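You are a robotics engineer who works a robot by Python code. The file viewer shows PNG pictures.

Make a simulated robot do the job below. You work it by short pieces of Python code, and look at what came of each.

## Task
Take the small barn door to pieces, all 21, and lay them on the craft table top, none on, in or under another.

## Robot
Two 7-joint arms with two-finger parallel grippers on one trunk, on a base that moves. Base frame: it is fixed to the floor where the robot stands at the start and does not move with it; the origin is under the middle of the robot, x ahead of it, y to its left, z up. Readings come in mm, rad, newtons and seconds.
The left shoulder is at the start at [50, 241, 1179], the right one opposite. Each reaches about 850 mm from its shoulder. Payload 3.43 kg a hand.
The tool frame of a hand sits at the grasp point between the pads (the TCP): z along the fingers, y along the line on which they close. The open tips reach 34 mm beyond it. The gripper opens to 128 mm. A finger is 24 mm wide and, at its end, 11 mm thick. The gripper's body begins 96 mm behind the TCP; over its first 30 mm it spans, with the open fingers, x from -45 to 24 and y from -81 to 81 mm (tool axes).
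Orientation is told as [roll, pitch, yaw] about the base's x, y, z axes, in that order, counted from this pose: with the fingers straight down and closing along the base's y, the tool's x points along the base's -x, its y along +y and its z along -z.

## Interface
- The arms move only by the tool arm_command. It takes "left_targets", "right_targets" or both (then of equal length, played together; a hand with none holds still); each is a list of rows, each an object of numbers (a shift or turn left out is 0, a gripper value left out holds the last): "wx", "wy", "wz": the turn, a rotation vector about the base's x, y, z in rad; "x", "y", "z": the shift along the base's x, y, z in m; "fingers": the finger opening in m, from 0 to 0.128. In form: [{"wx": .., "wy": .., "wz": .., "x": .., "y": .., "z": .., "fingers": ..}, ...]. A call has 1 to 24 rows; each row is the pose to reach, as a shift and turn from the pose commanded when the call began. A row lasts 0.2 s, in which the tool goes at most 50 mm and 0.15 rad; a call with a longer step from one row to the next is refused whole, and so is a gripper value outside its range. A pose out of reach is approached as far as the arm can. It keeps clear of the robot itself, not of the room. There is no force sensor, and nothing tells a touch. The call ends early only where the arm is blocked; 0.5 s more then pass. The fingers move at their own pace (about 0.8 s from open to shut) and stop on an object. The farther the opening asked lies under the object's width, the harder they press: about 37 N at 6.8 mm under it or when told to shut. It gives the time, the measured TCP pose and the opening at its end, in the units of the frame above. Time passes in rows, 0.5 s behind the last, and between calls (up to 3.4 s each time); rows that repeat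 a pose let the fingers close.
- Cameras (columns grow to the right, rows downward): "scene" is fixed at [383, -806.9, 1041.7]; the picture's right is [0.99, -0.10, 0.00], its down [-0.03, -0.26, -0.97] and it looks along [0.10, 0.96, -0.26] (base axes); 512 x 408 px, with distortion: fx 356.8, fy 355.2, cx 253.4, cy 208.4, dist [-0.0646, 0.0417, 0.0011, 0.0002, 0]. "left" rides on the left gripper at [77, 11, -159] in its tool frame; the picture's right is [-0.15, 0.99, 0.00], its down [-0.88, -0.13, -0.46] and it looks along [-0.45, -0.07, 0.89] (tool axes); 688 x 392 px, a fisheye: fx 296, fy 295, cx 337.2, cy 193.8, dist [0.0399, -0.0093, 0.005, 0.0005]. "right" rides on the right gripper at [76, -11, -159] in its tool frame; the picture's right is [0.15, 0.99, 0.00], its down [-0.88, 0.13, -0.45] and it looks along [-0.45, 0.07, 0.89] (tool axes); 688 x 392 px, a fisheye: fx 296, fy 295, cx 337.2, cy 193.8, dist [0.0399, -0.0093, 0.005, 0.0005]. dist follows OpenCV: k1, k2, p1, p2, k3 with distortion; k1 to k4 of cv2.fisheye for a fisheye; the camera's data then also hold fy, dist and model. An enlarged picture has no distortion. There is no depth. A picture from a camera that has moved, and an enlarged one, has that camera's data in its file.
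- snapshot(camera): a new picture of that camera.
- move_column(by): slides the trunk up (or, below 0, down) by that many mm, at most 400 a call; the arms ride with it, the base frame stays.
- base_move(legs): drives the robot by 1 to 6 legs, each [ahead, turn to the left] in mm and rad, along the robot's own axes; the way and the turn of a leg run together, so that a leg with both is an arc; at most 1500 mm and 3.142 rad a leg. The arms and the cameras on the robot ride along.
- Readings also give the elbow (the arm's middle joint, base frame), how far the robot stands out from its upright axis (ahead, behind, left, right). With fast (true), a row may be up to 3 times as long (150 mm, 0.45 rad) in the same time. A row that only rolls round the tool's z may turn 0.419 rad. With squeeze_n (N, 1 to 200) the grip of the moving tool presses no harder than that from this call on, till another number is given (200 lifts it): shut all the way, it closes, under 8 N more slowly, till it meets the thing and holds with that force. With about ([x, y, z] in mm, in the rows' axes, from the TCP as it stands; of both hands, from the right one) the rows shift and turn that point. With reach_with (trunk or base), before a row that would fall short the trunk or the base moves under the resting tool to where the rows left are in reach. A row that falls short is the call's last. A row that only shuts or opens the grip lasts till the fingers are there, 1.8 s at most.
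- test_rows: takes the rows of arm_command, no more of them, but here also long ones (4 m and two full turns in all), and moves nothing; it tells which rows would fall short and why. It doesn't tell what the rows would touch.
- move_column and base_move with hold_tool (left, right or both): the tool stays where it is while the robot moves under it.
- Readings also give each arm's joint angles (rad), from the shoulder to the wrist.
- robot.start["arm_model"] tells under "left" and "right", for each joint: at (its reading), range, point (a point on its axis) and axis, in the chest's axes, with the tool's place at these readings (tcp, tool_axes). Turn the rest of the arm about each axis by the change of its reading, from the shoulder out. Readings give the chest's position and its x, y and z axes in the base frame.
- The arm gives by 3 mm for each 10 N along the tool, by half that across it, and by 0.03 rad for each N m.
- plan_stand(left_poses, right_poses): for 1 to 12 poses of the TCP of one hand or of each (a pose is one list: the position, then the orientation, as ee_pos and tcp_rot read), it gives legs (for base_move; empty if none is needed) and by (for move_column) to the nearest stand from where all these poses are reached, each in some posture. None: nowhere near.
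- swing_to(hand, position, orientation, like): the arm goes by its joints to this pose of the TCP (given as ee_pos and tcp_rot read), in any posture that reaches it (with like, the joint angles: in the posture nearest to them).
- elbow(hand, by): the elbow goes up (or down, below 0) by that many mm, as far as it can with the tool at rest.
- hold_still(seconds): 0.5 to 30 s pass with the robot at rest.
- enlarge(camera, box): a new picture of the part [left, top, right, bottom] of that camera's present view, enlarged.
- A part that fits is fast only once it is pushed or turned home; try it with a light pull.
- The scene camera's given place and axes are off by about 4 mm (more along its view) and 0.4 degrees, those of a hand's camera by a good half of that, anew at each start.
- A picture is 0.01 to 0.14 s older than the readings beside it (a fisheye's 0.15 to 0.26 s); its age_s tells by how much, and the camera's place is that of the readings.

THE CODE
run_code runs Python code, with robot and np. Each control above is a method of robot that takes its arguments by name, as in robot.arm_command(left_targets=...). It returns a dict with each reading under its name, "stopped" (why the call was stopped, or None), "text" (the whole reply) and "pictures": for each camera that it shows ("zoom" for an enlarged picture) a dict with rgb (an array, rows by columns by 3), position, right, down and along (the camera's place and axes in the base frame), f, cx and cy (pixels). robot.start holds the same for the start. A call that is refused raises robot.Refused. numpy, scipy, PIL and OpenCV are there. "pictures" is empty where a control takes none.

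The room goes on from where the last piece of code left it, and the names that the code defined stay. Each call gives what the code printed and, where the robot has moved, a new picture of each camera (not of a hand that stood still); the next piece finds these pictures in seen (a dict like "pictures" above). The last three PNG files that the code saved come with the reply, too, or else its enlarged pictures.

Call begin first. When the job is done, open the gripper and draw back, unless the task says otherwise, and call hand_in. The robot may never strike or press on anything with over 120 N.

Request:
begin()

```text
The code runs in /workdir/runs/start0.
time: 0.0
left_ee_pos: [487.6, 296.3, 1078.2]
left_tcp_rot: [-0.001, -0.001, 0.0]
left_gripper_width: 127.8
left_joint angles: [1.81, 0.887, -1.482, 1.564, -1.417, 1.845, -2.436]
left_elbow: [253.4, 469.1, 1230.9]
right_ee_pos: [400.1, -182.1, 1161.0]
right_tcp_rot: [0.001, 0.0, -0.001]
right_gripper_width: 128.0
right_joint angles: [1.885, 0.696, -1.255, 1.773, -1.199, 2.011, -1.941]
right_elbow: [286.6, -426.7, 1263.3]
trunk travel left (down, up): [-350.0, 51.0]
robot x, y, heading: [-3.8, 0.1, -0.002]
stands out: [535.0, 280.0, 533.0, 494.0]
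chest position: [0.4, 0.2, 1180.0]
chest axes: [[1.0, 0.0, 0.0], [0.0, 1.0, 0.0], [0.0, 0.0, 1.0]]
at 0 s; pictures: scene, right, left
```

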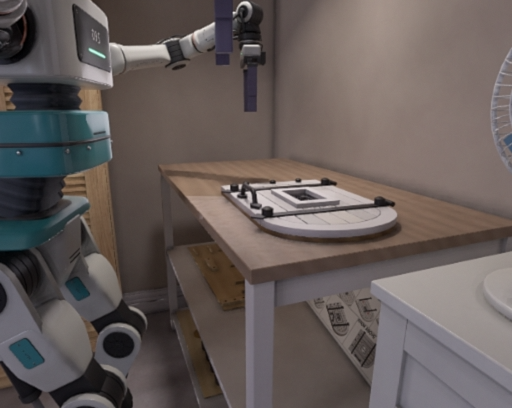

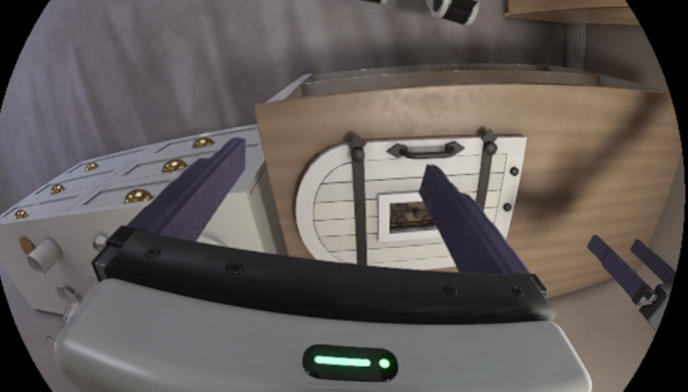

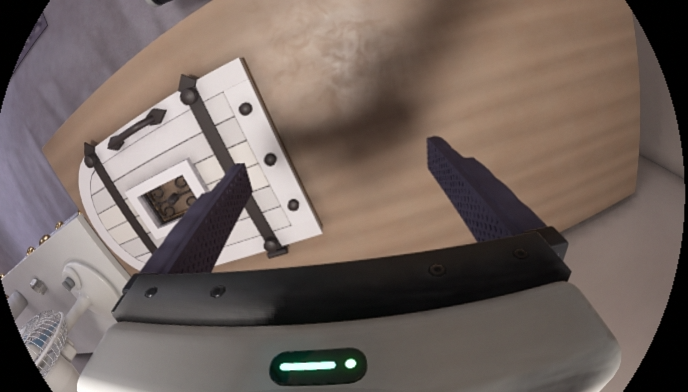

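```python
import json
s=robot.start
print(s.keys())
print(s['arm_model'])
for k,p in s['pictures'].items():
    print(k,{a:b for a,b in p.items() if a!='rgb'})
r=robot.enlarge(camera='scene',box=[210,160,410,260])
r=robot.enlarge(camera='right',box=[280,110,540,290])
r=robot.enlarge(camera='left',box=[60,40,340,290])
print({a:b for a,b in r['pictures']['zoom'].items() if a!='rgb'})
```

```text
dict_keys(['stopped', 'text', 'time', 'left_ee_pos', 'left_tcp_rot', 'left_gripper_width', 'left_joint angles', 'left_elbow', 'right_ee_pos', 'right_tcp_rot', 'right_gripper_width', 'right_joint angles', 'right_elbow', 'trunk travel left (down, up)', 'robot x, y, heading', 'stands out', 'chest position', 'chest axes', 'pictures', 'arm_model'])
{'left': {'at': [1.81008, 0.88698, -1.48161, 1.56451, -1.41721, 1.84429, -2.43578], 'range': [[-1.15192, 2.96706], [-0.40143, 2.56563], [-2.56563, 2.56563], [0.03491, 2.51327], [-2.86234, 2.86234], [-2.00713, 2.00713], [-3.00197, 3.00197]], 'point': [[50.0, 176.8, 0.0], [50.0, 241.2, 0.0], [107.1, 313.2, 13.9], [254.8, 468.9, 51.8], [337.4, 424.5, 80.8], [486.9, 297.1, 135.9], [486.9, 297.1, 80.9]], 'axis': [[0.0, -1.0, 0.0], [-0.2371, 0.0, 0.9715], [-0.6138, -0.7752, -0.1498], [0.3032, -0.0563, -0.9512], [-0.7328, 0.6244, -0.2705], [0.6484, 0.7613, 0.0008], [-0.0008, -0.0003, 1.0]], 'slides': [False, False, False, False, False, False, False], 'tcp': [487.0, 297.2, -100.1], 'tool_axes': [[-1.0, -0.0003, -0.0008], [-0.0003, 1.0, 0.0003], [0.0008, 0.0003, -1.0]]}, 'right': {'at': [1.88408, 0.69691, -1.25454, 1.77308, -1.19922, 2.00992, -1.94116], 'range': [[-1.15192, 2.96706], [-0.40143, 2.56563], [-2.56563, 2.56563], [0.03491, 2.51327], [-2.86234, 2.86234], [-2.00713, 2.00713], [-3.00197, 3.00197]], 'point': [[50.0, -176.7, 0.0], [50.0, -241.1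, 0.0], [117.8, -300.8, 22.0], [285.8, -425.6, 82.9], [333.6, -354.3, 130.5], [400.5, -182.4, 217.5], [400.5, -182.3, 162.5]], 'axis': [[0.0, -1.0, 0.0], [0.3082, 0.0, -0.9513], [0.7295, -0.6419, 0.2363], [-0.4829, -0.2385, 0.8426], [0.328, 0.8429, 0.4266], [-0.9318, 0.3629, -0.0004], [0.0009, 0.0013, -1.0]], 'slides': [False, False, False, False, False, False, False], 'tcp': [400.7, -182.0, -18.5], 'tool_axes': [[-1.0, 0.001, -0.0009], [0.001, 1.0, 0.0013], [0.0009, 0.0013, -1.0]]}}
scene {'position': array([ 383. , -806.9, 1041.7]), 'right': array([ 0.995 , -0.1002,  0.    ]), 'down': array([-0.026 , -0.2586, -0.9656]), 'along': array([ 0.0968,  0.9608, -0.2599]), 'f': 356.8, 'cx': 253.4, 'cy': 208.4, 'fy': 355.2, 'dist': array([-0.0646,  0.0417,  0.0011,  0.0002,  0.    ]), 'model': 'radial', 'age_s': 0.034}
right {'position': array([ 323. , -191.8, 1320.3]), 'right': array([-0.146 ,  0.9893,  0.0011]), 'down': array([0.8803, 0.1294, 0.4564]), 'along': array([ 0.4513,  0.0676, -0.8898]), 'f': 296.0, 'cx': 337.2, 'cy': 193.8, 'fy': 295.0, 'dist': array([ 0.0399, -0.0093,  0.005 ,  0.0005]), 'model': 'fisheye', 'age_s': 0.229}
left {'position': array([ 410.8,  307.9, 1237.1]), 'right': array([ 1.448e-01,  9.895e-01, -1.000e-04]), 'down': array([ 0.881 , -0.1289,  0.4553]), 'along': array([ 0.4505, -0.0659, -0.8904]), 'f': 296.0, 'cx': 337.2, 'cy': 193.8, 'fy': 295.0, 'dist': array([ 0.0399, -0.0093,  0.005 ,  0.0005]), 'model': 'fisheye', 'age_s': 0.24}
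{'position': array([ 410.8,  307.9, 1237.1]), 'right': array([ 1.448e-01,  9.895e-01, -1.000e-04]), 'down': array([ 0.881 , -0.1289,  0.4553]), 'along': array([ 0.4505, -0.0659, -0.8904]), 'f': 467.5, 'cx': 683.1, 'cy': 424.3, 'age_s': 0.24}
at 0 s; pictures: 002_zoom.png, 003_zoom.png, 004_zoom.png
```

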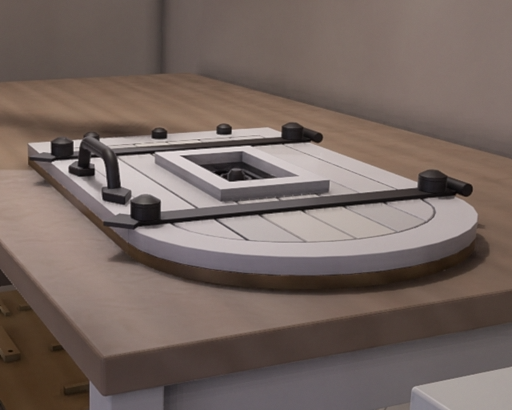

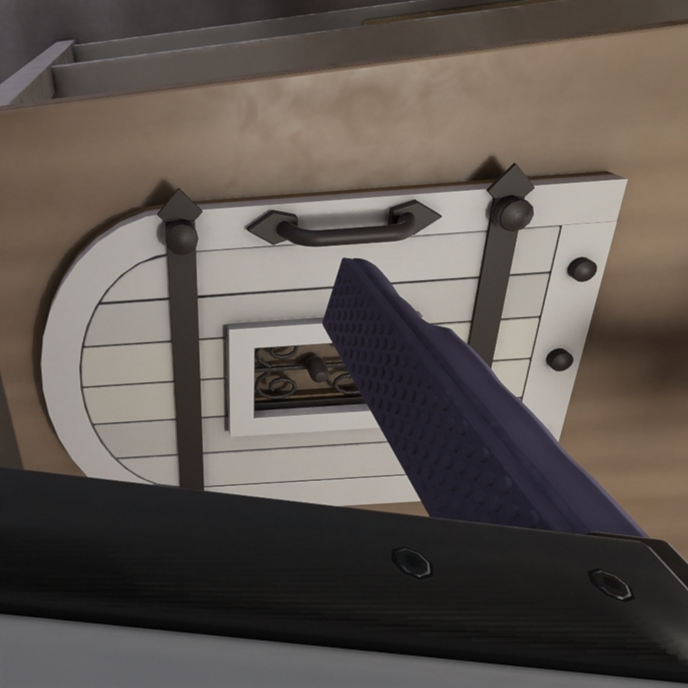

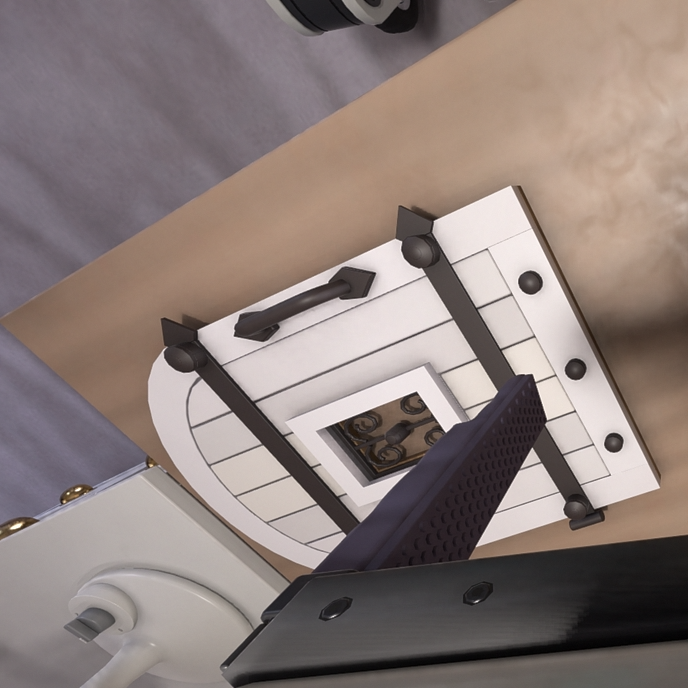

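```python
import cv2
from PIL import Image, ImageDraw
from scipy.spatial.transform import Rotation as Rot
np.set_printoptions(precision=3,suppress=True,linewidth=160)
def proj(p,P):
    P=np.atleast_2d(np.array(P,float)); d=P-np.array(p['position'])
    x=d@p['right'];y=d@p['down'];z=d@p['along']
    f=p['f'];fy=p.get('fy',f);m=p.get('model')
    if m=='fisheye':
        r=np.hypot(x,y);th=np.arctan2(r,z);k=p['dist']
        td=th*(1+k[0]*th**2+k[1]*th**4+k[2]*th**6+k[3]*th**8)
        s=td/np.maximum(r,1e-9);u=x*s;v=y*s
    else:
        z=np.maximum(z,1e-3)
        u=x/z;v=y/z
        if m=='radial':
            k=p['dist'];r2=u*u+v*v;c=1+k[0]*r2+k[1]*r2**2+k[4]*r2**3
            u,v=u*c+2*k[2]*u*v+k[3]*(r2+2*u*u),v*c+k[2]*(r2+2*v*v)+2*k[3]*u*v
    return np.stack([u*f+p['cx'],v*fy+p['cy']],-1)
def ray(p,uv):
    f=p['f'];fy=p.get('fy',f);m=p.get('model')
    u=(uv[0]-p['cx'])/f;v=(uv[1]-p['cy'])/fy
    if m=='fisheye':
        td=np.hypot(u,v);th=td;k=p['dist']
        for i in range(30): th=td/(1+k[0]*th**2+k[1]*th**4+k[2]*th**6+k[3]*th**8)
        s=np.sin(th)/max(td,1e-9);d=np.array([u*s,v*s,np.cos(th)])
    elif m=='radial':
        K=np.array([[f,0,p['cx']],[0,fy,p['cy']],[0,0,1.]])
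        q=cv2.undistortPoints(np.array([[uv]],float),K,np.array(p['dist']))[0,0];d=np.array([q[0],q[1],1])
    else: d=np.array([u,v,1.])
    w=d[0]*np.array(p['right'])+d[1]*np.array(p['down'])+d[2]*np.array(p['along'])
    return w/np.linalg.norm(w)
def onz(p,uv,z):
    d=ray(p,uv);o=np.array(p['position']);return o+d*(z-o[2])/d[2]
def tri(*obs):
    A=np.zeros((3,3));b=np.zeros(3)
    for p,uv in obs:
        d=ray(p,uv);M=np.eye(3)-np.outer(d,d);A+=M;b+=M@np.array(p['position'])
    X=np.linalg.solve(A,b)
    return X,[round(float(np.linalg.norm(np.cross(X-p['position'],ray(p,uv)))),1) for p,uv in obs]
def ortho(p,z,x0,x1,y0,y1,s=2.,grid=50,name=None):
    # image: up = +x, left=+y
    xs=x1-(np.arange(int((x1-x0)*s))+.5)/s; ys=y1-(np.arange(int((y1-y0)*s))+.5)/s
    X,Y=np.meshgrid(xs,ys,indexing='ij')
    uv=proj(p,np.stack([X.ravel(),Y.ravel(),np.full(X.size,z)],-1)).reshape(X.shape+(2,)).astype(np.float32)
    im=cv2.remap(np.ascontiguousarray(p['rgb']),uv[...,0],uv[...,1],cv2.INTER_CUBIC)
    if grid:
        I=Image.fromarray(im);D=ImageDraw.Draw(I,'RGBA')
        for x in range(int(np.ceil(x0/grid))*grid,int(x1)+1,grid):
            D.line([(0,(x1-x)*s),(I.width,(x1-x)*s)],fill=(0,255,255,70));D.text((2,(x1-x)*s),str(x),fill=(255,255,0))
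        for y in range(int(np.ceil(y0/grid))*grid,int(y1)+1,grid):
            D.line([((y1-y)*s,0),((y1-y)*s,I.height)],fill=(0,255,255,70));D.text(((y1-y)*s+2,2),str(y),fill=(255,255,0))
        im=np.array(I)
    if name: Image.fromarray(im).save(name)
    return im
S=robot.start['pictures']
print('table near corner',tri((S['scene'],(250,268)),(S['right'],(256,105)),(S['left'],(42,150))))
print('door corner',tri((S['scene'],(221,186)),(S['right'],(527,137)),(S['left'],(240,58))))
print('stud',tri((S['scene'],(272,181)),(S['right'],(508,207)),(S['left'],(271,159))))
print('table far corner',tri((S['scene'],(274,158)),(S['left'],(637,192))))
```

```text
table near corner (array([ 428.536, -318.282,  817.673]), [1.5, 1.4, 2.8])
door corner (array([392.628, 181.157, 842.332]), [1.6, 1.3, 0.4])
stud (array([538.904, 193.915, 850.714]), [1.5, 2.3, 1.3])
table far corner (array([676.569, 917.552, 839.45 ]), [21.7, 21.7])
at 0 s; pictures: none, as the robot has not moved
```

```python
a=ortho(S['left'],818,100,1100,-500,1100,0.8,100,'a.png');b=ortho(S['right'],818,100,1100,-500,1100,0.8,100,'b.png');c=ortho(S['scene'],818,100,1200,-500,1100,0.8,100,'c.png')
```

```text
at 0 s; pictures: a.png, b.png, c.png
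```

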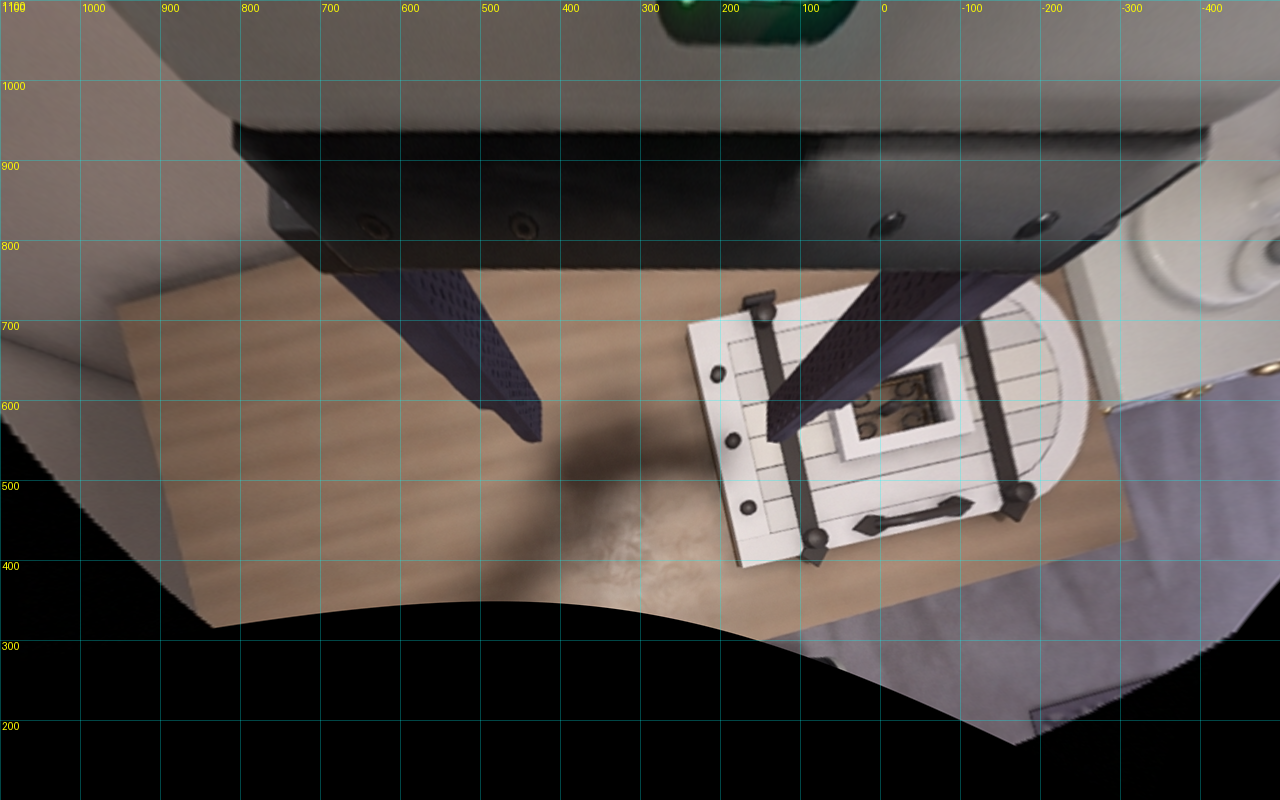

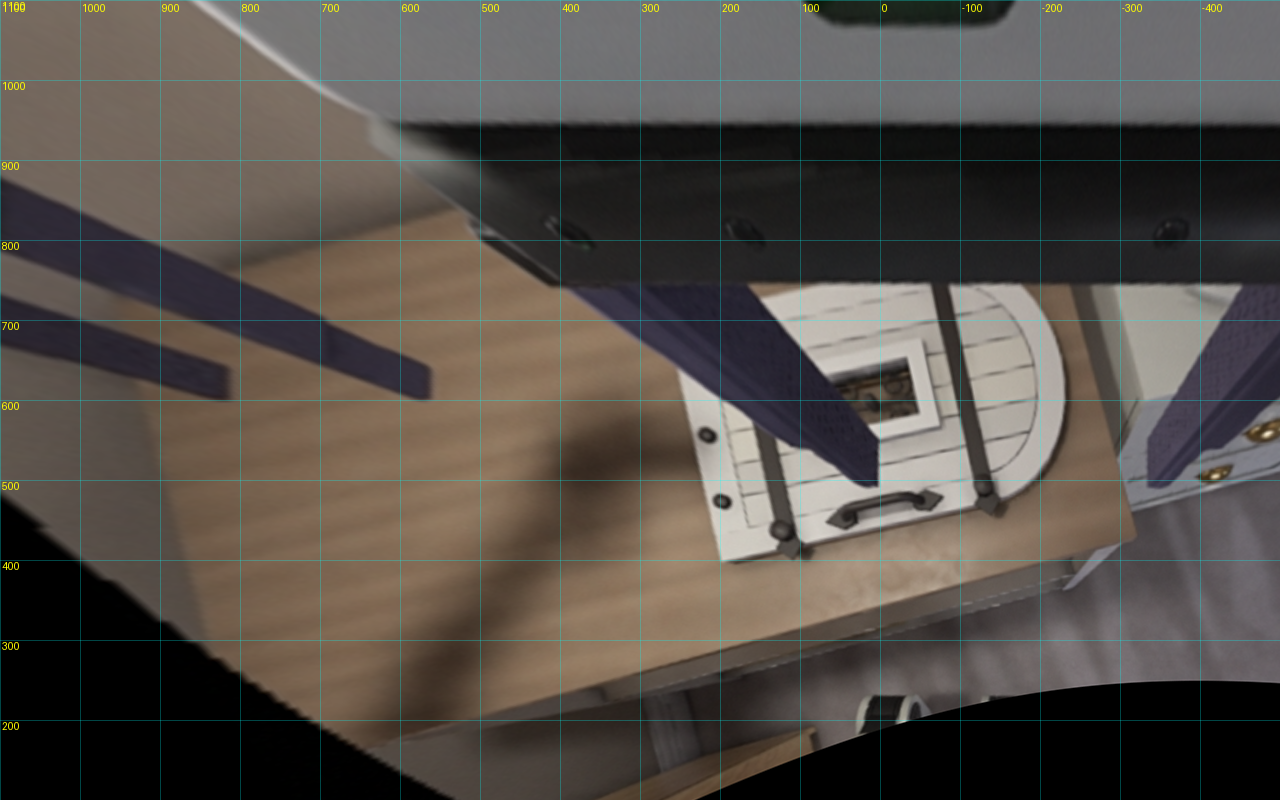

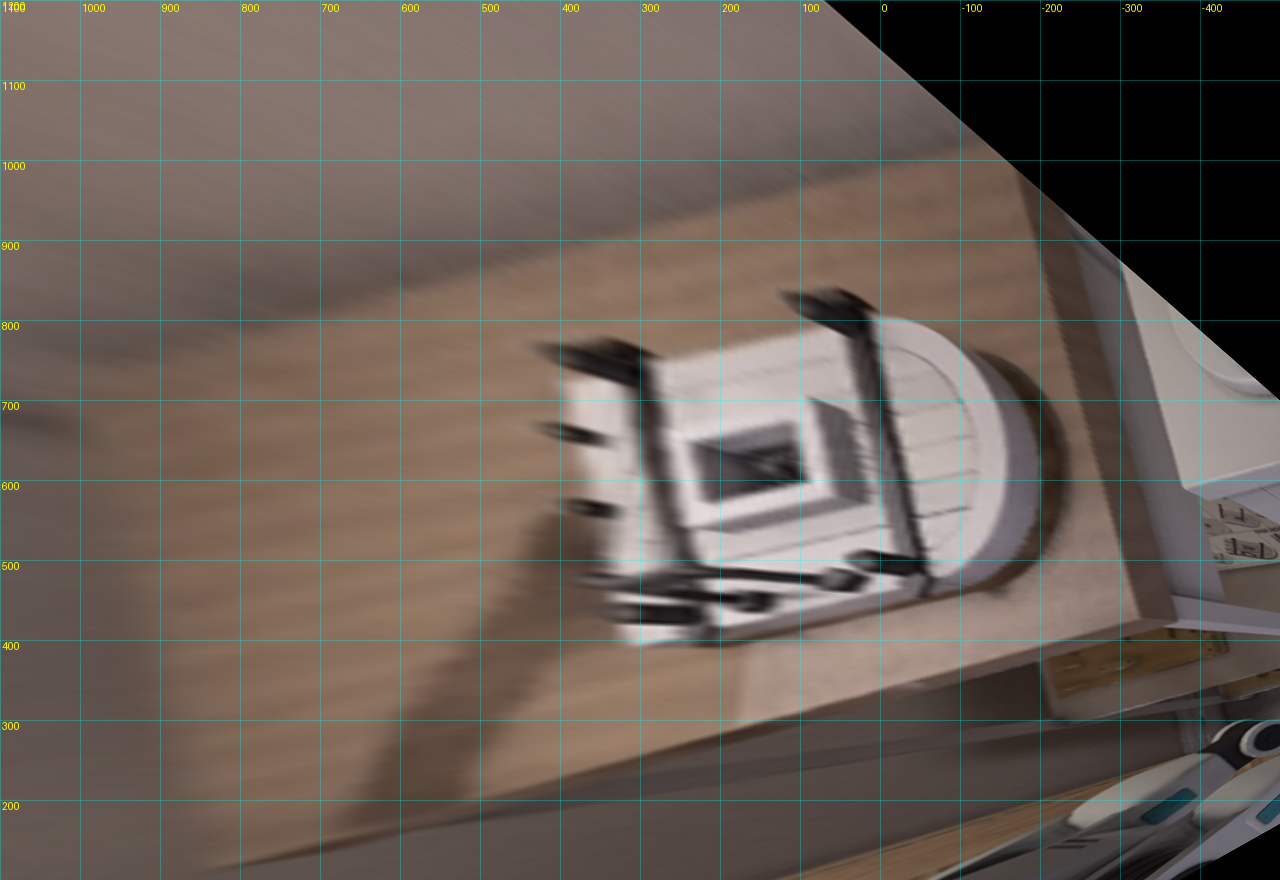

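```python
r=robot.enlarge(camera='scene',box=[295,280,395,390])
r=robot.enlarge(camera='scene',box=[215,170,300,230])
r=robot.enlarge(camera='scene',box=[310,170,400,240])
```

```text
at 0 s; pictures: 005_zoom.png, 006_zoom.png, 007_zoom.png
```

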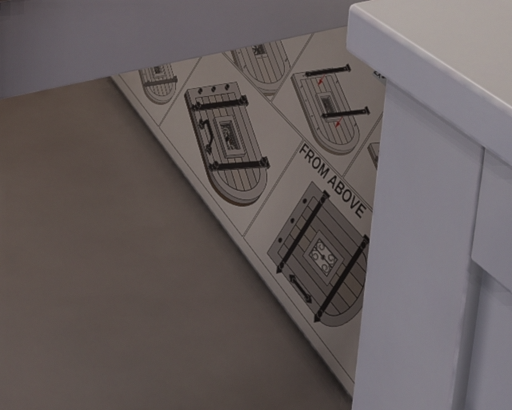

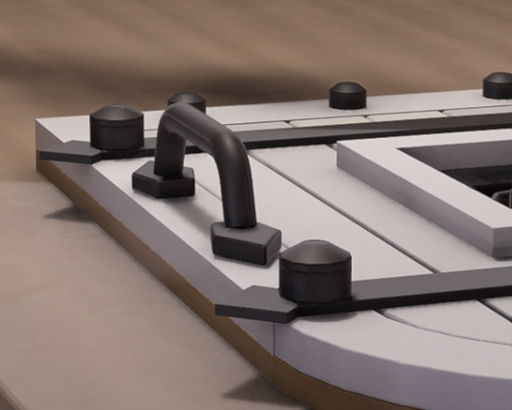

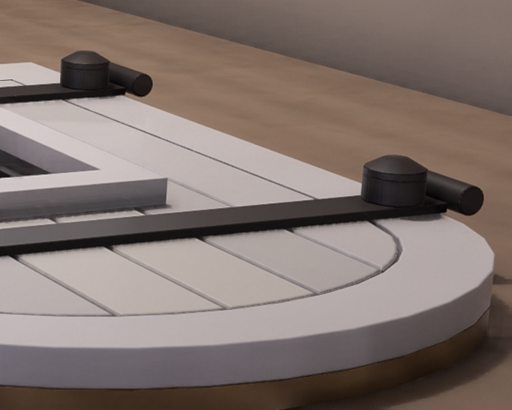

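```python
r=robot.enlarge(camera='scene',box=[300,280,385,348])
Image.fromarray(r['pictures']['zoom']['rgb']).resize((1280,1020),Image.LANCZOS).save('a.png')
r=robot.enlarge(camera='scene',box=[320,320,390,376])
Image.fromarray(r['pictures']['zoom']['rgb']).resize((1024,816),Image.LANCZOS).save('b.png')
r=robot.enlarge(camera='scene',box=[150,230,330,408])
Image.fromarray(r['pictures']['zoom']['rgb']).save('c.png')
```

```text
at 0 s; pictures: a.png, b.png, c.png
```

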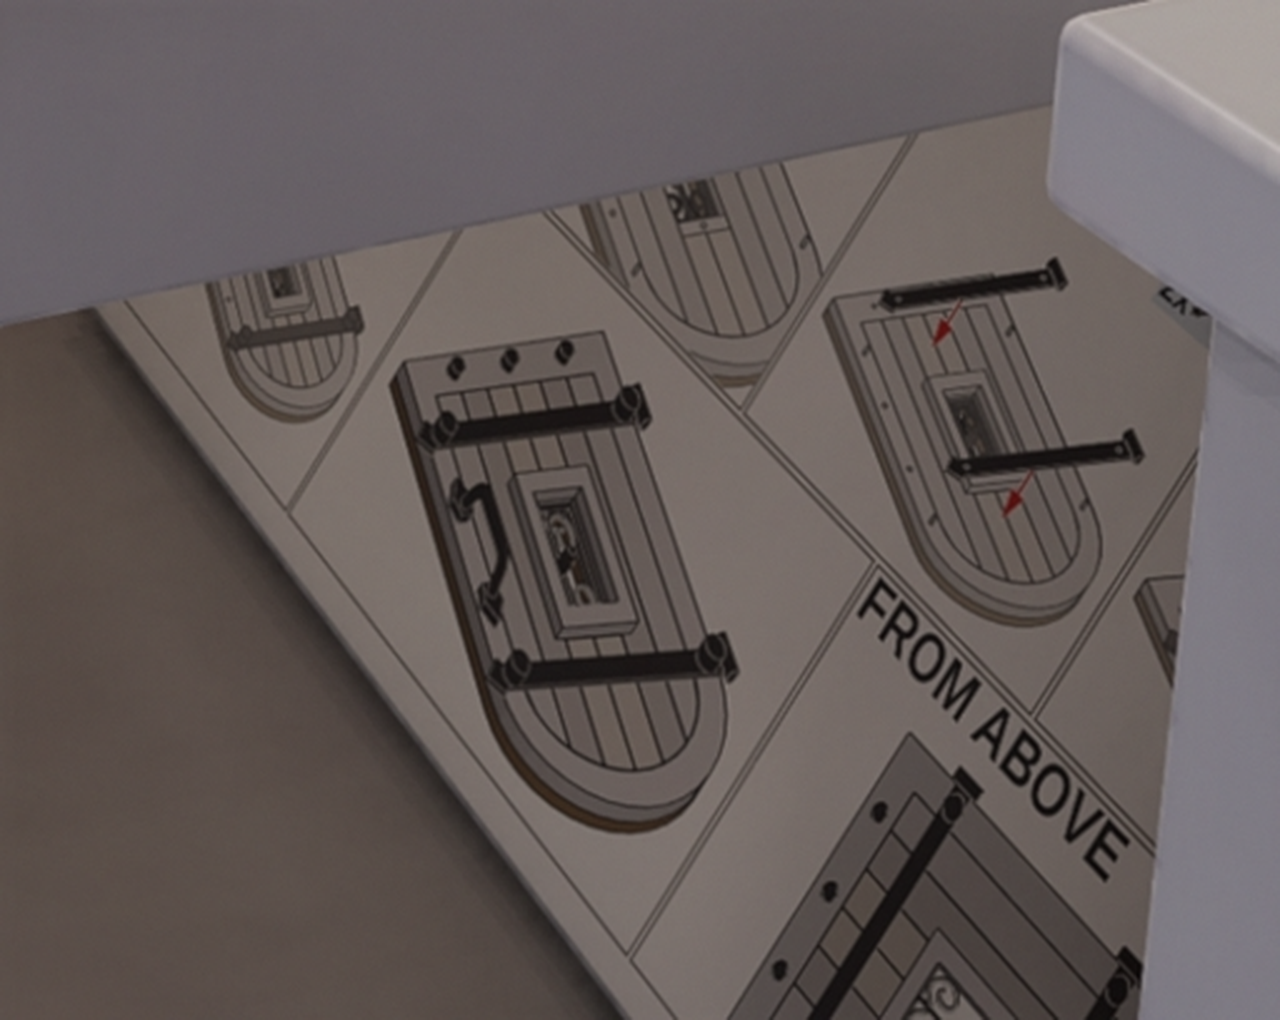

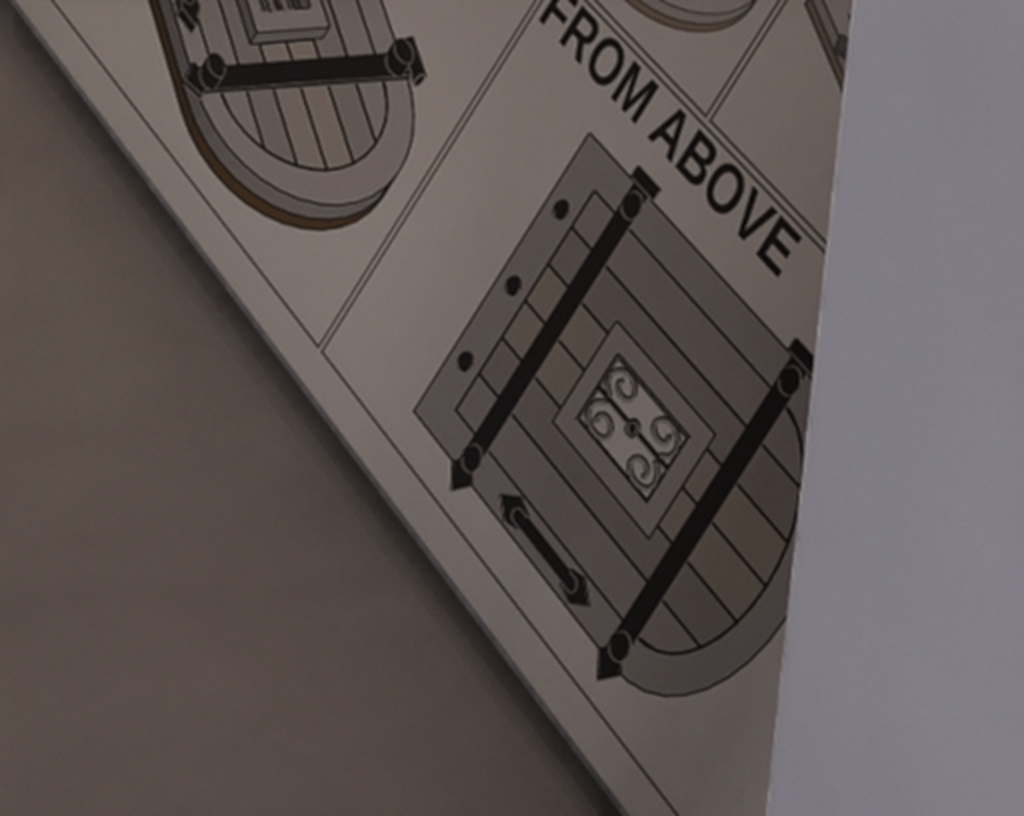

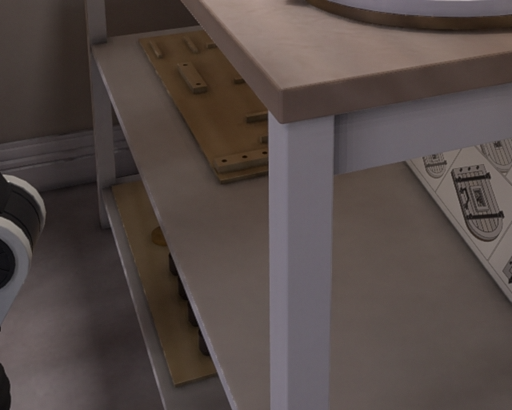

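```python
R0=np.diag([-1.,1,-1])
last=robot.start
def Rof(rpy): return Rot.from_euler('xyz',rpy).as_matrix()@R0
def rpyof(R): return Rot.from_matrix(R@R0.T).as_euler('xyz')
def pose(h): return np.array(last[h+'_ee_pos'],float),Rof(last[h+'_tcp_rot'])
CMD={h:pose(h) for h in('left','right')}
def upd(r):
    global last
    if 'left_ee_pos' in r and 'right_ee_pos' in r: last=r
    else: last={**last,**r}
    return r
def sync(h=None):
    for k in ([h] if h else ['left','right']): CMD[k]=pose(k)
def st(h):
    print(h,'t',last['time'],'pos',last[h+'_ee_pos'],'rot',last[h+'_tcp_rot'],'w',last[h+'_gripper_width'],'err',pose(h)[0]-CMD[h][0],'stop',last['stopped'])
class Stop(Exception): pass
def mkrows(p0,Ra,wps,step=40,astep=0.13):
    out=[];p,R=p0,Ra
    for w in wps:
        q=np.array(w.get('p',p),float);Q=w.get('R',R)
        rv=Rot.from_matrix(Q@R.T).as_rotvec()
        n=max(w.get('n',1),int(np.ceil(np.linalg.norm(q-p)/w.get('step',step))),int(np.ceil(np.linalg.norm(rv)/w.get('astep',astep))))
        for i in range(1,n+1):
            out.append((p+(q-p)*i/n,Rot.from_rotvec(rv*i/n).as_matrix()@R,w.get('f')))
        p,R=q,Q
    return out
def torow(c,t):
    d=(t[0]-c[0])/1000;rv=Rot.from_matrix(t[1]@c[1].T).as_rotvec()
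    row=dict(x=float(d[0]),y=float(d[1]),z=float(d[2]),wx=float(rv[0]),wy=float(rv[1]),wz=float(rv[2]))
    if t[2] is not None: row['fingers']=float(t[2])/1000
    return row
def path(h,wps,step=40,astep=0.13,tol=8,**kw):
    T=mkrows(*CMD[h],wps,step,astep)
    while T:
        n=min(24,len(T))
        while Rot.from_matrix(T[n-1][1]@CMD[h][1].T).magnitude()>2.9: n-=1
        ch,T=T[:n],T[n:]
        r=upd(robot.arm_command(**{h+'_targets':[torow(CMD[h],t) for t in ch]},**kw))
        CMD[h]=(ch[-1][0],ch[-1][1])
        e=np.linalg.norm(pose(h)[0]-CMD[h][0])
        if r['stopped'] or e>tol:
            print(r['text']);
            if r['stopped']: sync(h)
            raise Stop(f'stopped {r["stopped"]} err {e:.1f}')
    return r
def go(h,p=None,R=None,f=None,step=40,n=1,**kw):
    w={'n':n}
    if p is not None:w['p']=p
    if R is not None:w['R']=R
    if f is not None:w['f']=f
    return path(h,[w],step,**kw)
def rel(h,d,**kw): return go(h,CMD[h][0]+np.array(d,float),**kw)
def test(h,wps):
    T=[];p,R=CMD[h]
    for w in wps:
        p=np.array(w.get('p',p),float);R=w.get('R',R);T.append((p,R,None))
    r=robot.test_rows(**{h+'_targets':[torow(CMD[h],t) for t in T]});print(r['text']);return r
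def Y(deg,pitch=0,roll=0): return Rof(np.radians([roll,pitch,deg]))
def snap(c): return robot.snapshot(camera=c)['pictures'][c]
def zoom(c,box): return robot.enlarge(camera=c,box=[int(round(b)) for b in box])['pictures']['zoom']
def zoomat(c,P,half=60,p=None):
    p=p or snap(c);u,v=proj(p,P)[0];H,W=p['rgb'].shape[:2]
    u=np.clip(u,half,W-half);v=np.clip(v,half,H-half)
    return zoom(c,[u-half,v-half,u+half,v+half])
def save(p,name,k=1):
    I=Image.fromarray(p['rgb'] if isinstance(p,dict) else p)
    if k!=1:I=I.resize((int(I.width*k),int(I.height*k)),Image.LANCZOS)
    I.save(name)
r=go('right',[560,-30,1080],Y(12));st('right');print(r['text'])
p=snap('right');z1=zoom('right',[200,0,480,260]);save(z1,'a.png',1.5)
```

```text
right t 1.7 pos [564.4, -30.9, 1078.6] rot [-0.001, 0.007, 0.212] w 128.0 err [ 4.4 -0.9 -1.4] stop None
time: 1.7
left_ee_pos: [487.6, 296.1, 1078.4]
left_tcp_rot: [0.001, -0.002, 0.0]
left_gripper_width: 127.8
left_joint angles: [1.812, 0.887, -1.482, 1.564, -1.417, 1.845, -2.436]
left_elbow: [254.9, 469.2, 1230.1]
right_ee_pos: [564.4, -30.9, 1078.6]
right_tcp_rot: [-0.001, 0.007, 0.212]
right_gripper_width: 128.0
right_joint angles: [1.85, 0.031, -1.623, 0.833, -1.332, 1.733, -2.541]
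right_elbow: [346.3, -230.7, 1263.1]
right joints allow a turn about the tool's z of: [5.585, -0.349]
trunk travel left (down, up): [-350.0, 51.0]
robot x, y, heading: [-3.8, 0.1, -0.002]
stands out: [615.0, 280.0, 533.0, 296.0]
chest position: [0.3, -0.0, 1179.7]
chest axes: [[1.0, 0.0, 0.0001], [0.0, 1.0, 0.0002], [-0.0001, -0.0002, 1.0]]
at 2 s; pictures: scene, right, a.png
```

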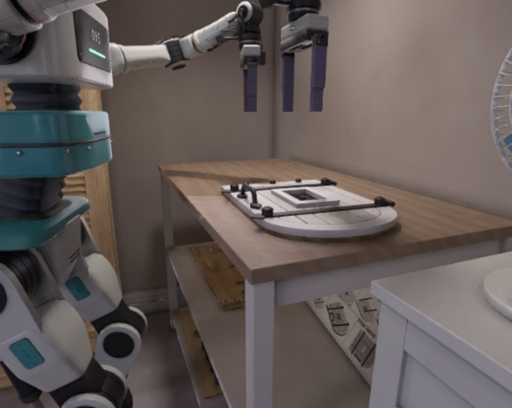

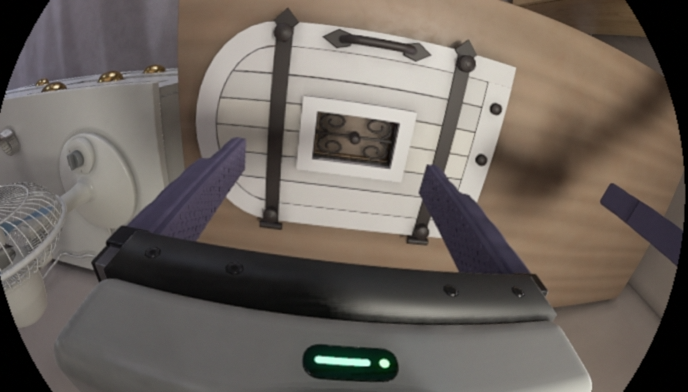

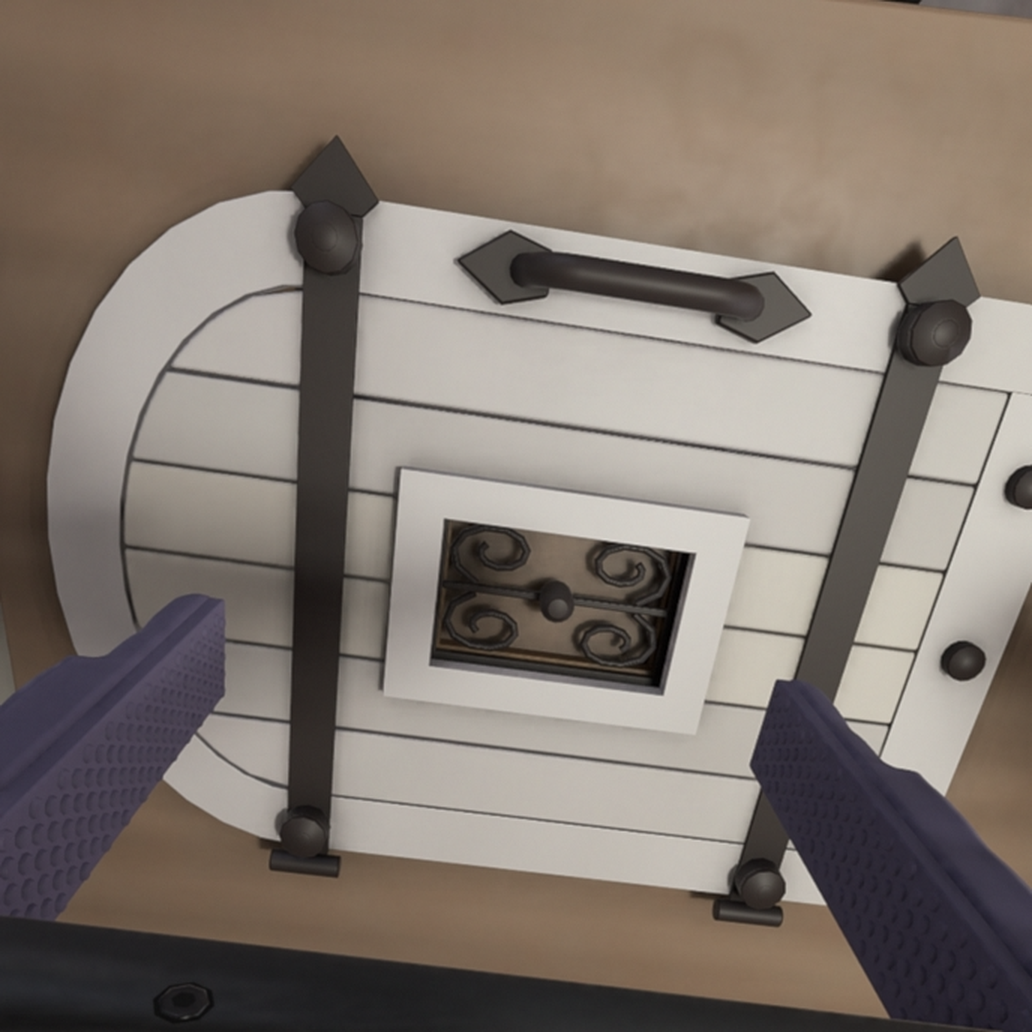

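```python
top0=z1
test('right',[dict(p=[400,-250,1080],R=Y(12)),dict(p=[270,-420,1000],R=Y(15))])
r=path('right',[dict(p=[400,-250,1080],R=Y(12)),dict(p=[270,-420,1000],R=Y(15))]);st('right');print(r['text'])
```

```text
every row is in reach
time: 4.8
left_ee_pos: [487.7, 296.5, 1078.3]
left_tcp_rot: [-0.001, -0.002, 0.0]
left_gripper_width: 127.8
left_joint angles: [1.813, 0.885, -1.48, 1.562, -1.415, 1.848, -2.436]
left_elbow: [258.0, 467.7, 1227.7]
right_ee_pos: [267.3, -418.2, 991.7]
right_tcp_rot: [-0.001, -0.006, 0.265]
right_gripper_width: 128.0
right_joint angles: [1.876, 1.796, -1.632, 2.304, -1.461, 1.787, -2.883]
right_elbow: [2.8, -545.8, 1160.2]
right joints allow a turn about the tool's z of: [5.76, 0.0]
trunk travel left (down, up): [-350.0, 51.0]
robot x, y, heading: [-3.8, 0.1, -0.002]
stands out: [535.0, 280.0, 533.0, 608.0]
chest position: [0.2, -0.6, 1176.6]
chest axes: [[1.0, 0.0001, -0.0001], [-0.0001, 1.0, -0.0001], [0.0001, 0.0001, 1.0]]
Traceback (most recent call last):
  File "code7", line 3, in <module>
    r=path('right',[dict(p=[400,-250,1080],R=Y(12)),dict(p=[270,-420,1000],R=Y(15))]);st('right');print(r['text'])
  File "code6", line 46, in path
    raise Stop(f'stopped {r["stopped"]} err {e:.1f}')
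Stop: stopped None err 8.9
at 5 s; pictures: scene, right
```

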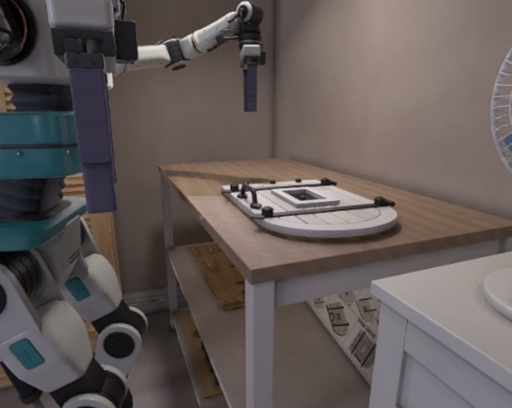

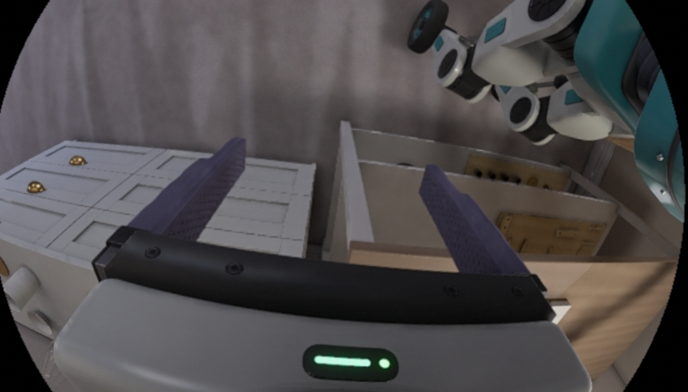

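```python
r=upd(robot.hold_still(seconds=1));st('right');print(r['text'])
r=rel('right',[0,0,0],tol=20);st('right');print(r['text'])
```

```text
right t 5.8 pos [267.7, -418.0, 991.9] rot [-0.002, -0.001, 0.263] w 128.0 err [-2.3  2.  -8.1] stop None
time: 5.8
left_ee_pos: [487.6, 296.3, 1078.2]
left_tcp_rot: [-0.001, -0.001, 0.0]
left_gripper_width: 127.8
left_joint angles: [1.813, 0.885, -1.48, 1.562, -1.415, 1.848, -2.436]
left_elbow: [258.0, 467.7, 1227.7]
right_ee_pos: [267.7, -418.0, 991.9]
right_tcp_rot: [-0.002, -0.001, 0.263]
right_gripper_width: 128.0
right_joint angles: [1.874, 1.791, -1.632, 2.304, -1.463, 1.789, -2.878]
right_elbow: [2.5, -548.3, 1163.4]
trunk travel left (down, up): [-350.0, 51.0]
robot x, y, heading: [-3.8, 0.1, -0.002]
stands out: [535.0, 280.0, 533.0, 609.0]
chest position: [0.1, -0.7, 1176.7]
chest axes: [[1.0, 0.0, 0.0], [0.0, 1.0, 0.0], [0.0, 0.0, 1.0]]
right t 6.0 pos [267.8, -418.0, 991.9] rot [-0.002, -0.001, 0.263] w 128.0 err [-2.2  2.  -8.1] stop None
time: 6.0
left_ee_pos: [487.7, 296.3, 1078.2]
left_tcp_rot: [-0.001, -0.001, 0.0]
left_gripper_width: 127.8
left_joint angles: [1.813, 0.885, -1.48, 1.562, -1.415, 1.848, -2.436]
left_elbow: [258.0, 467.7, 1227.7]
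right_ee_pos: [267.8, -418.0, 991.9]
right_tcp_rot: [-0.002, -0.001, 0.263]
right_gripper_width: 128.0
right_joint angles: [1.874, 1.791, -1.632, 2.304, -1.463, 1.789, -2.878]
right_elbow: [2.5, -548.3, 1163.4]
right joints allow a turn about the tool's z of: [5.76, 0.0]
trunk travel left (down, up): [-350.0, 51.0]
robot x, y, heading: [-3.8, 0.1, -0.002]
stands out: [535.0, 280.0, 533.0, 609.0]
chest position: [0.1, -0.7, 1176.7]
chest axes: [[1.0, 0.0, 0.0], [0.0, 1.0, 0.0], [0.0, 0.0, 1.0]]
at 6 s; pictures: scene
```

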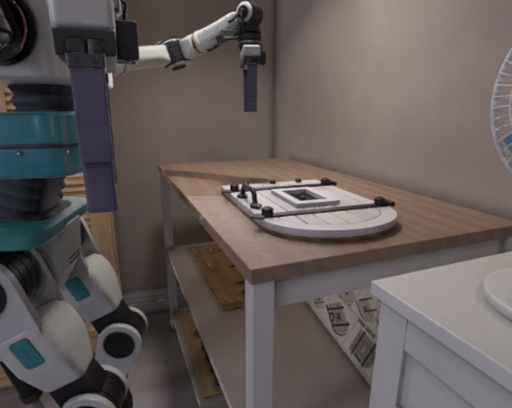

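```python
TA=np.radians(15);TO=np.array([426.,-319.]);TU=np.array([np.cos(TA),np.sin(TA)]);TV=np.array([-np.sin(TA),np.cos(TA)])
def T2B(u,v,z): return np.r_[TO+u*TU+v*TV,z]
def B2T(P): d=np.array(P[:2])-TO;return np.array([d@TU,d@TV,P[2]])
sc=S['scene'];pr=snap('right')
X,e=tri((sc,(218,305)),(pr,(503,212)));print(B2T(X),e)
for uv in [(306,301),(372,386)]: print(B2T(onz(sc,uv,X[2]-12)))
print('wheel',onz(pr,(428,27),90))
z=zoom('right',[300,0,688,300]);save(z,'a.png',1.5)
```

```text
[ 71.775 471.155 482.755] [0.6, 0.6]
[340.585 416.01  470.755]
[297.33   41.607 470.755]
wheel [ -24.099 -203.166   90.   ]
at 6 s; pictures: a.png
```

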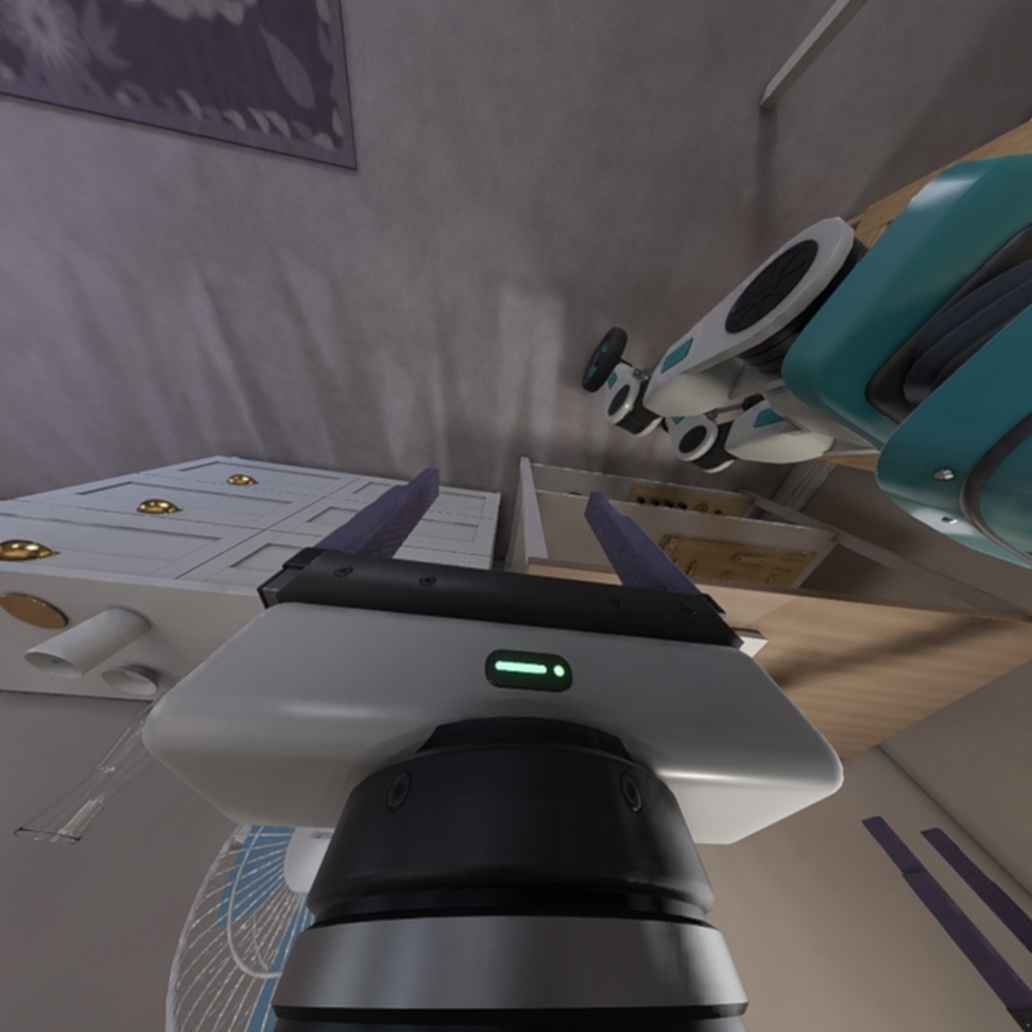

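```python
sync('right')
Rr=Y(25,-58)
print(Rr[:,2])
P=T2B(-90,60,705);print(P)
test('right',[dict(p=[300,-400,900],R=Y(10,-30)),dict(p=[310,-380,800],R=Y(15,-58)),dict(p=P,R=Rr)])
```

```text
[ 0.769  0.358 -0.53 ]
[ 323.538 -284.338  705.   ]
right hand would fall short: row 2, 3 (row 2: joint 3 at its end (1 is at the shoulder); short by 20.0 mm and 0.105 rad; another posture of the arm reaches the last pose; with reach_with the robot looks for a place from which the rows are in reach)
at 6 s; pictures: scene
```

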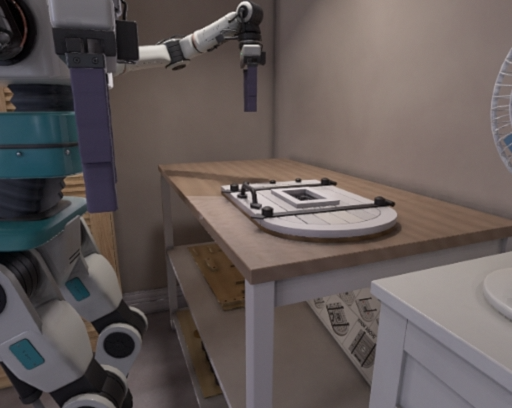

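```python
from scipy.optimize import least_squares
AM=robot.start['arm_model']
def fk(h,q,allp=False):
    m=AM[h];R=np.eye(3);t=np.zeros(3);pts=[]
    for i in range(7):
        a=np.array(m['axis'][i]);a=a/np.linalg.norm(a);p=np.array(m['point'][i])
        pts.append(R@p+t)
        Ri=Rot.from_rotvec(a*(q[i]-m['at'][i])).as_matrix()
        t=R@(p-Ri@p)+t;R=R@Ri
    P=R@np.array(m['tcp'])+t;Q=R@np.array(m['tool_axes']).T
    return (P,Q,pts) if allp else (P,Q)
def chest(): return np.array(last['chest position']),np.array(last['chest axes']).T
def ik(h,P,Q,q0=None,ch=None,w=0.02):
    c,C=ch or chest();Pl=C.T@(np.array(P)-c);Ql=C.T@Q
    rg=np.array(AM[h]['range']);q0=np.array(q0 if q0 is not None else last[h+'_joint angles'])
    def f(q):
        p,R=fk(h,q);return np.r_[(p-Pl)/100,Rot.from_matrix(R@Ql.T).as_rotvec()*3,w*(q-q0)]
    s=least_squares(f,np.clip(q0,rg[:,0]+.06,rg[:,1]-.06),bounds=(rg[:,0]+.05,rg[:,1]-.05))
    return s.x,np.linalg.norm(s.fun[:6])*100
c,C=chest();print(C@fk('right',last['right_joint angles'])[0]+c,last['right_ee_pos'])
for pit in(-40,-50,-58):
  for yaw in (0,15,30):
    for P in ([340,-330,720],):
        q,e=ik('right',P,Y(yaw,pit));print(pit,yaw,q,round(e,1),(fk('right',q,1)[2][3]+c).round())
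```

```text
[ 267.319 -419.134  992.191] [267.8, -418.0, 991.9]
-40 0 [-0.663  0.448  0.119  2.159 -2.812  0.804 -2.952] 9.8 [-106. -378.  945.]
-40 15 [-0.693  0.963 -0.091  2.109 -2.812  0.535 -2.65 ] 0.1 [ -49. -495. 1027.]
-40 30 [-0.514  1.334 -0.41   2.021 -2.812  0.24  -2.511] 0.3 [  26. -541. 1098.]
-50 0 [ 1.688  1.76  -2.516  2.225 -2.812  0.424 -2.026] 116.8 [   6. -548. 1155.]
-50 15 [ 1.464  1.598 -2.516  1.92  -2.038 -0.217 -2.952] 92.7 [  51. -552. 1160.]
-50 30 [-0.72   1.156 -0.188  1.94  -2.549  0.037 -2.952] 0.2 [ -20. -524. 1067.]
-58 0 [ 1.707  1.985 -2.516  2.241 -2.812  0.263 -2.234] 139.3 [ -61. -530. 1145.]
-58 15 [-0.798  0.708  0.003  1.961 -2.783  0.083 -2.952] 0.1 [-105. -443.  998.]
-58 30 [-0.716  1.105 -0.227  1.851 -2.605 -0.175 -2.952] 0.1 [ -29. -517. 1056.]
at 6 s; pictures: none, as the robot has not moved
```

```python
def YF(yaw,tilt,flip=True):
    # fingers tilted toward heading yaw by tilt; flip: camera on the far/top side
    R=Y(yaw,-tilt)
    return R@Rot.from_euler('z',180,degrees=True).as_matrix() if flip else R
wps=[dict(R=Y(-75)),dict(R=YF(15,0)),dict(p=[290,-440,880],R=YF(10,35)),dict(p=[300,-420,780],R=YF(10,60)),dict(p=[320,-330,670],R=YF(22,80))]
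test('right',wps)
q=last['right_joint angles'];P=CMD['right'][0]
for w in wps:
    P=w.get('p',P);q,e=ik('right',P,w['R'],q);print(q,round(e,1),(fk('right',q,1)[2][3]+c).round())
```

```text
right hand would fall short: row 2, 3, 4, 5 (row 2: joint 7 at its end (1 is at the shoulder); short by 1.0 mm and 3.019 rad; another posture of the arm reaches the last pose; with reach_with the robot looks for a place from which the rows are in reach)
[ 1.852  1.788 -1.614  2.304 -1.459  1.782 -1.303] 0.0 [   5. -549. 1163.]
[ 1.829  1.787 -1.595  2.304 -1.457  1.777  0.267] 0.0 [   5. -549. 1164.]
[ 1.913  2.362 -2.149  2.37  -1.914  0.912 -0.109] 0.0 [-143. -472. 1096.]
[ 1.976  2.516 -2.516  2.084 -1.296  0.379 -1.09 ] 44.8 [-168. -433. 1065.]
[ 2.11   2.516 -2.516  1.879 -0.893  0.771 -1.621] 195.9 [-151. -433. 1037.]
at 6 s; pictures: scene
```

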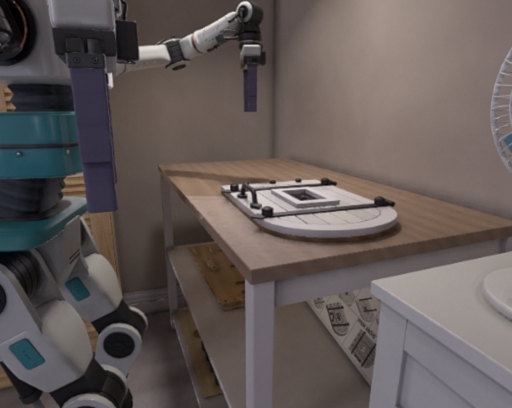

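```python
r=path('right',[dict(p=[270,-480,1000],R=Y(-75)),dict(R=YF(0,0))],tol=25);st('right');sync('right');print(last['right_joint angles'])
for P,R in [([300,-500,950],YF(0,45)),([300,-480,800],YF(5,65)),([320,-330,670],YF(22,80))]:
    for q0 in ([-0.5,0.8,0,2.1,0,0,0],[-0.5,0.8,0,2.1,-2.5,0.3,0],[0.3,1.2,-1,2.1,-1.5,0.8,0]):
        q,e=ik('right',P,R,q0);print(q,round(e,1),(fk('right',q,1)[2][3]+c).round())
```

```text
right t 12.7 pos [273.1, -481.5, 1008.3] rot [0.001, 0.001, 3.141] w 128.0 err [ 3.1 -1.5  8.3] stop None
[1.798, 1.831, -1.51, 2.112, -1.475, 1.841, 0.293]
[-1.102  0.652  1.212  2.327 -1.774  0.999 -0.149] 0.0 [-156. -445. 1064.]
[-0.967  0.609  1.188  2.327 -1.807  1.116 -0.179] 0.0 [-146. -434. 1032.]
[ 0.811  2.334 -1.506  2.327 -1.455  0.073 -0.072] 0.1 [ -94. -480. 1315.]
[-1.038  0.517  0.592  1.939 -0.948  0.359 -1.511] 0.1 [-169. -405. 1028.]
[-0.78   0.22   0.776  1.939 -1.449  0.728 -1.236] 0.1 [-150. -323.  954.]
[ 0.074  1.699 -1.515  1.939 -1.504 -1.004 -0.271] 0.0 [  50. -552. 1197.]
[-0.585  0.275  0.239  1.368 -0.654  0.841 -2.355] 0.1 [ -98. -330.  918.]
[-0.556  0.719 -0.352  1.368 -2.782 -0.771  0.152] 0.1 [ -60. -441.  965.]
[-0.212  0.987 -1.062  1.368 -2.116 -1.004 -0.204] 0.1 [  21. -491.  993.]
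at 13 s; pictures: scene, right
```

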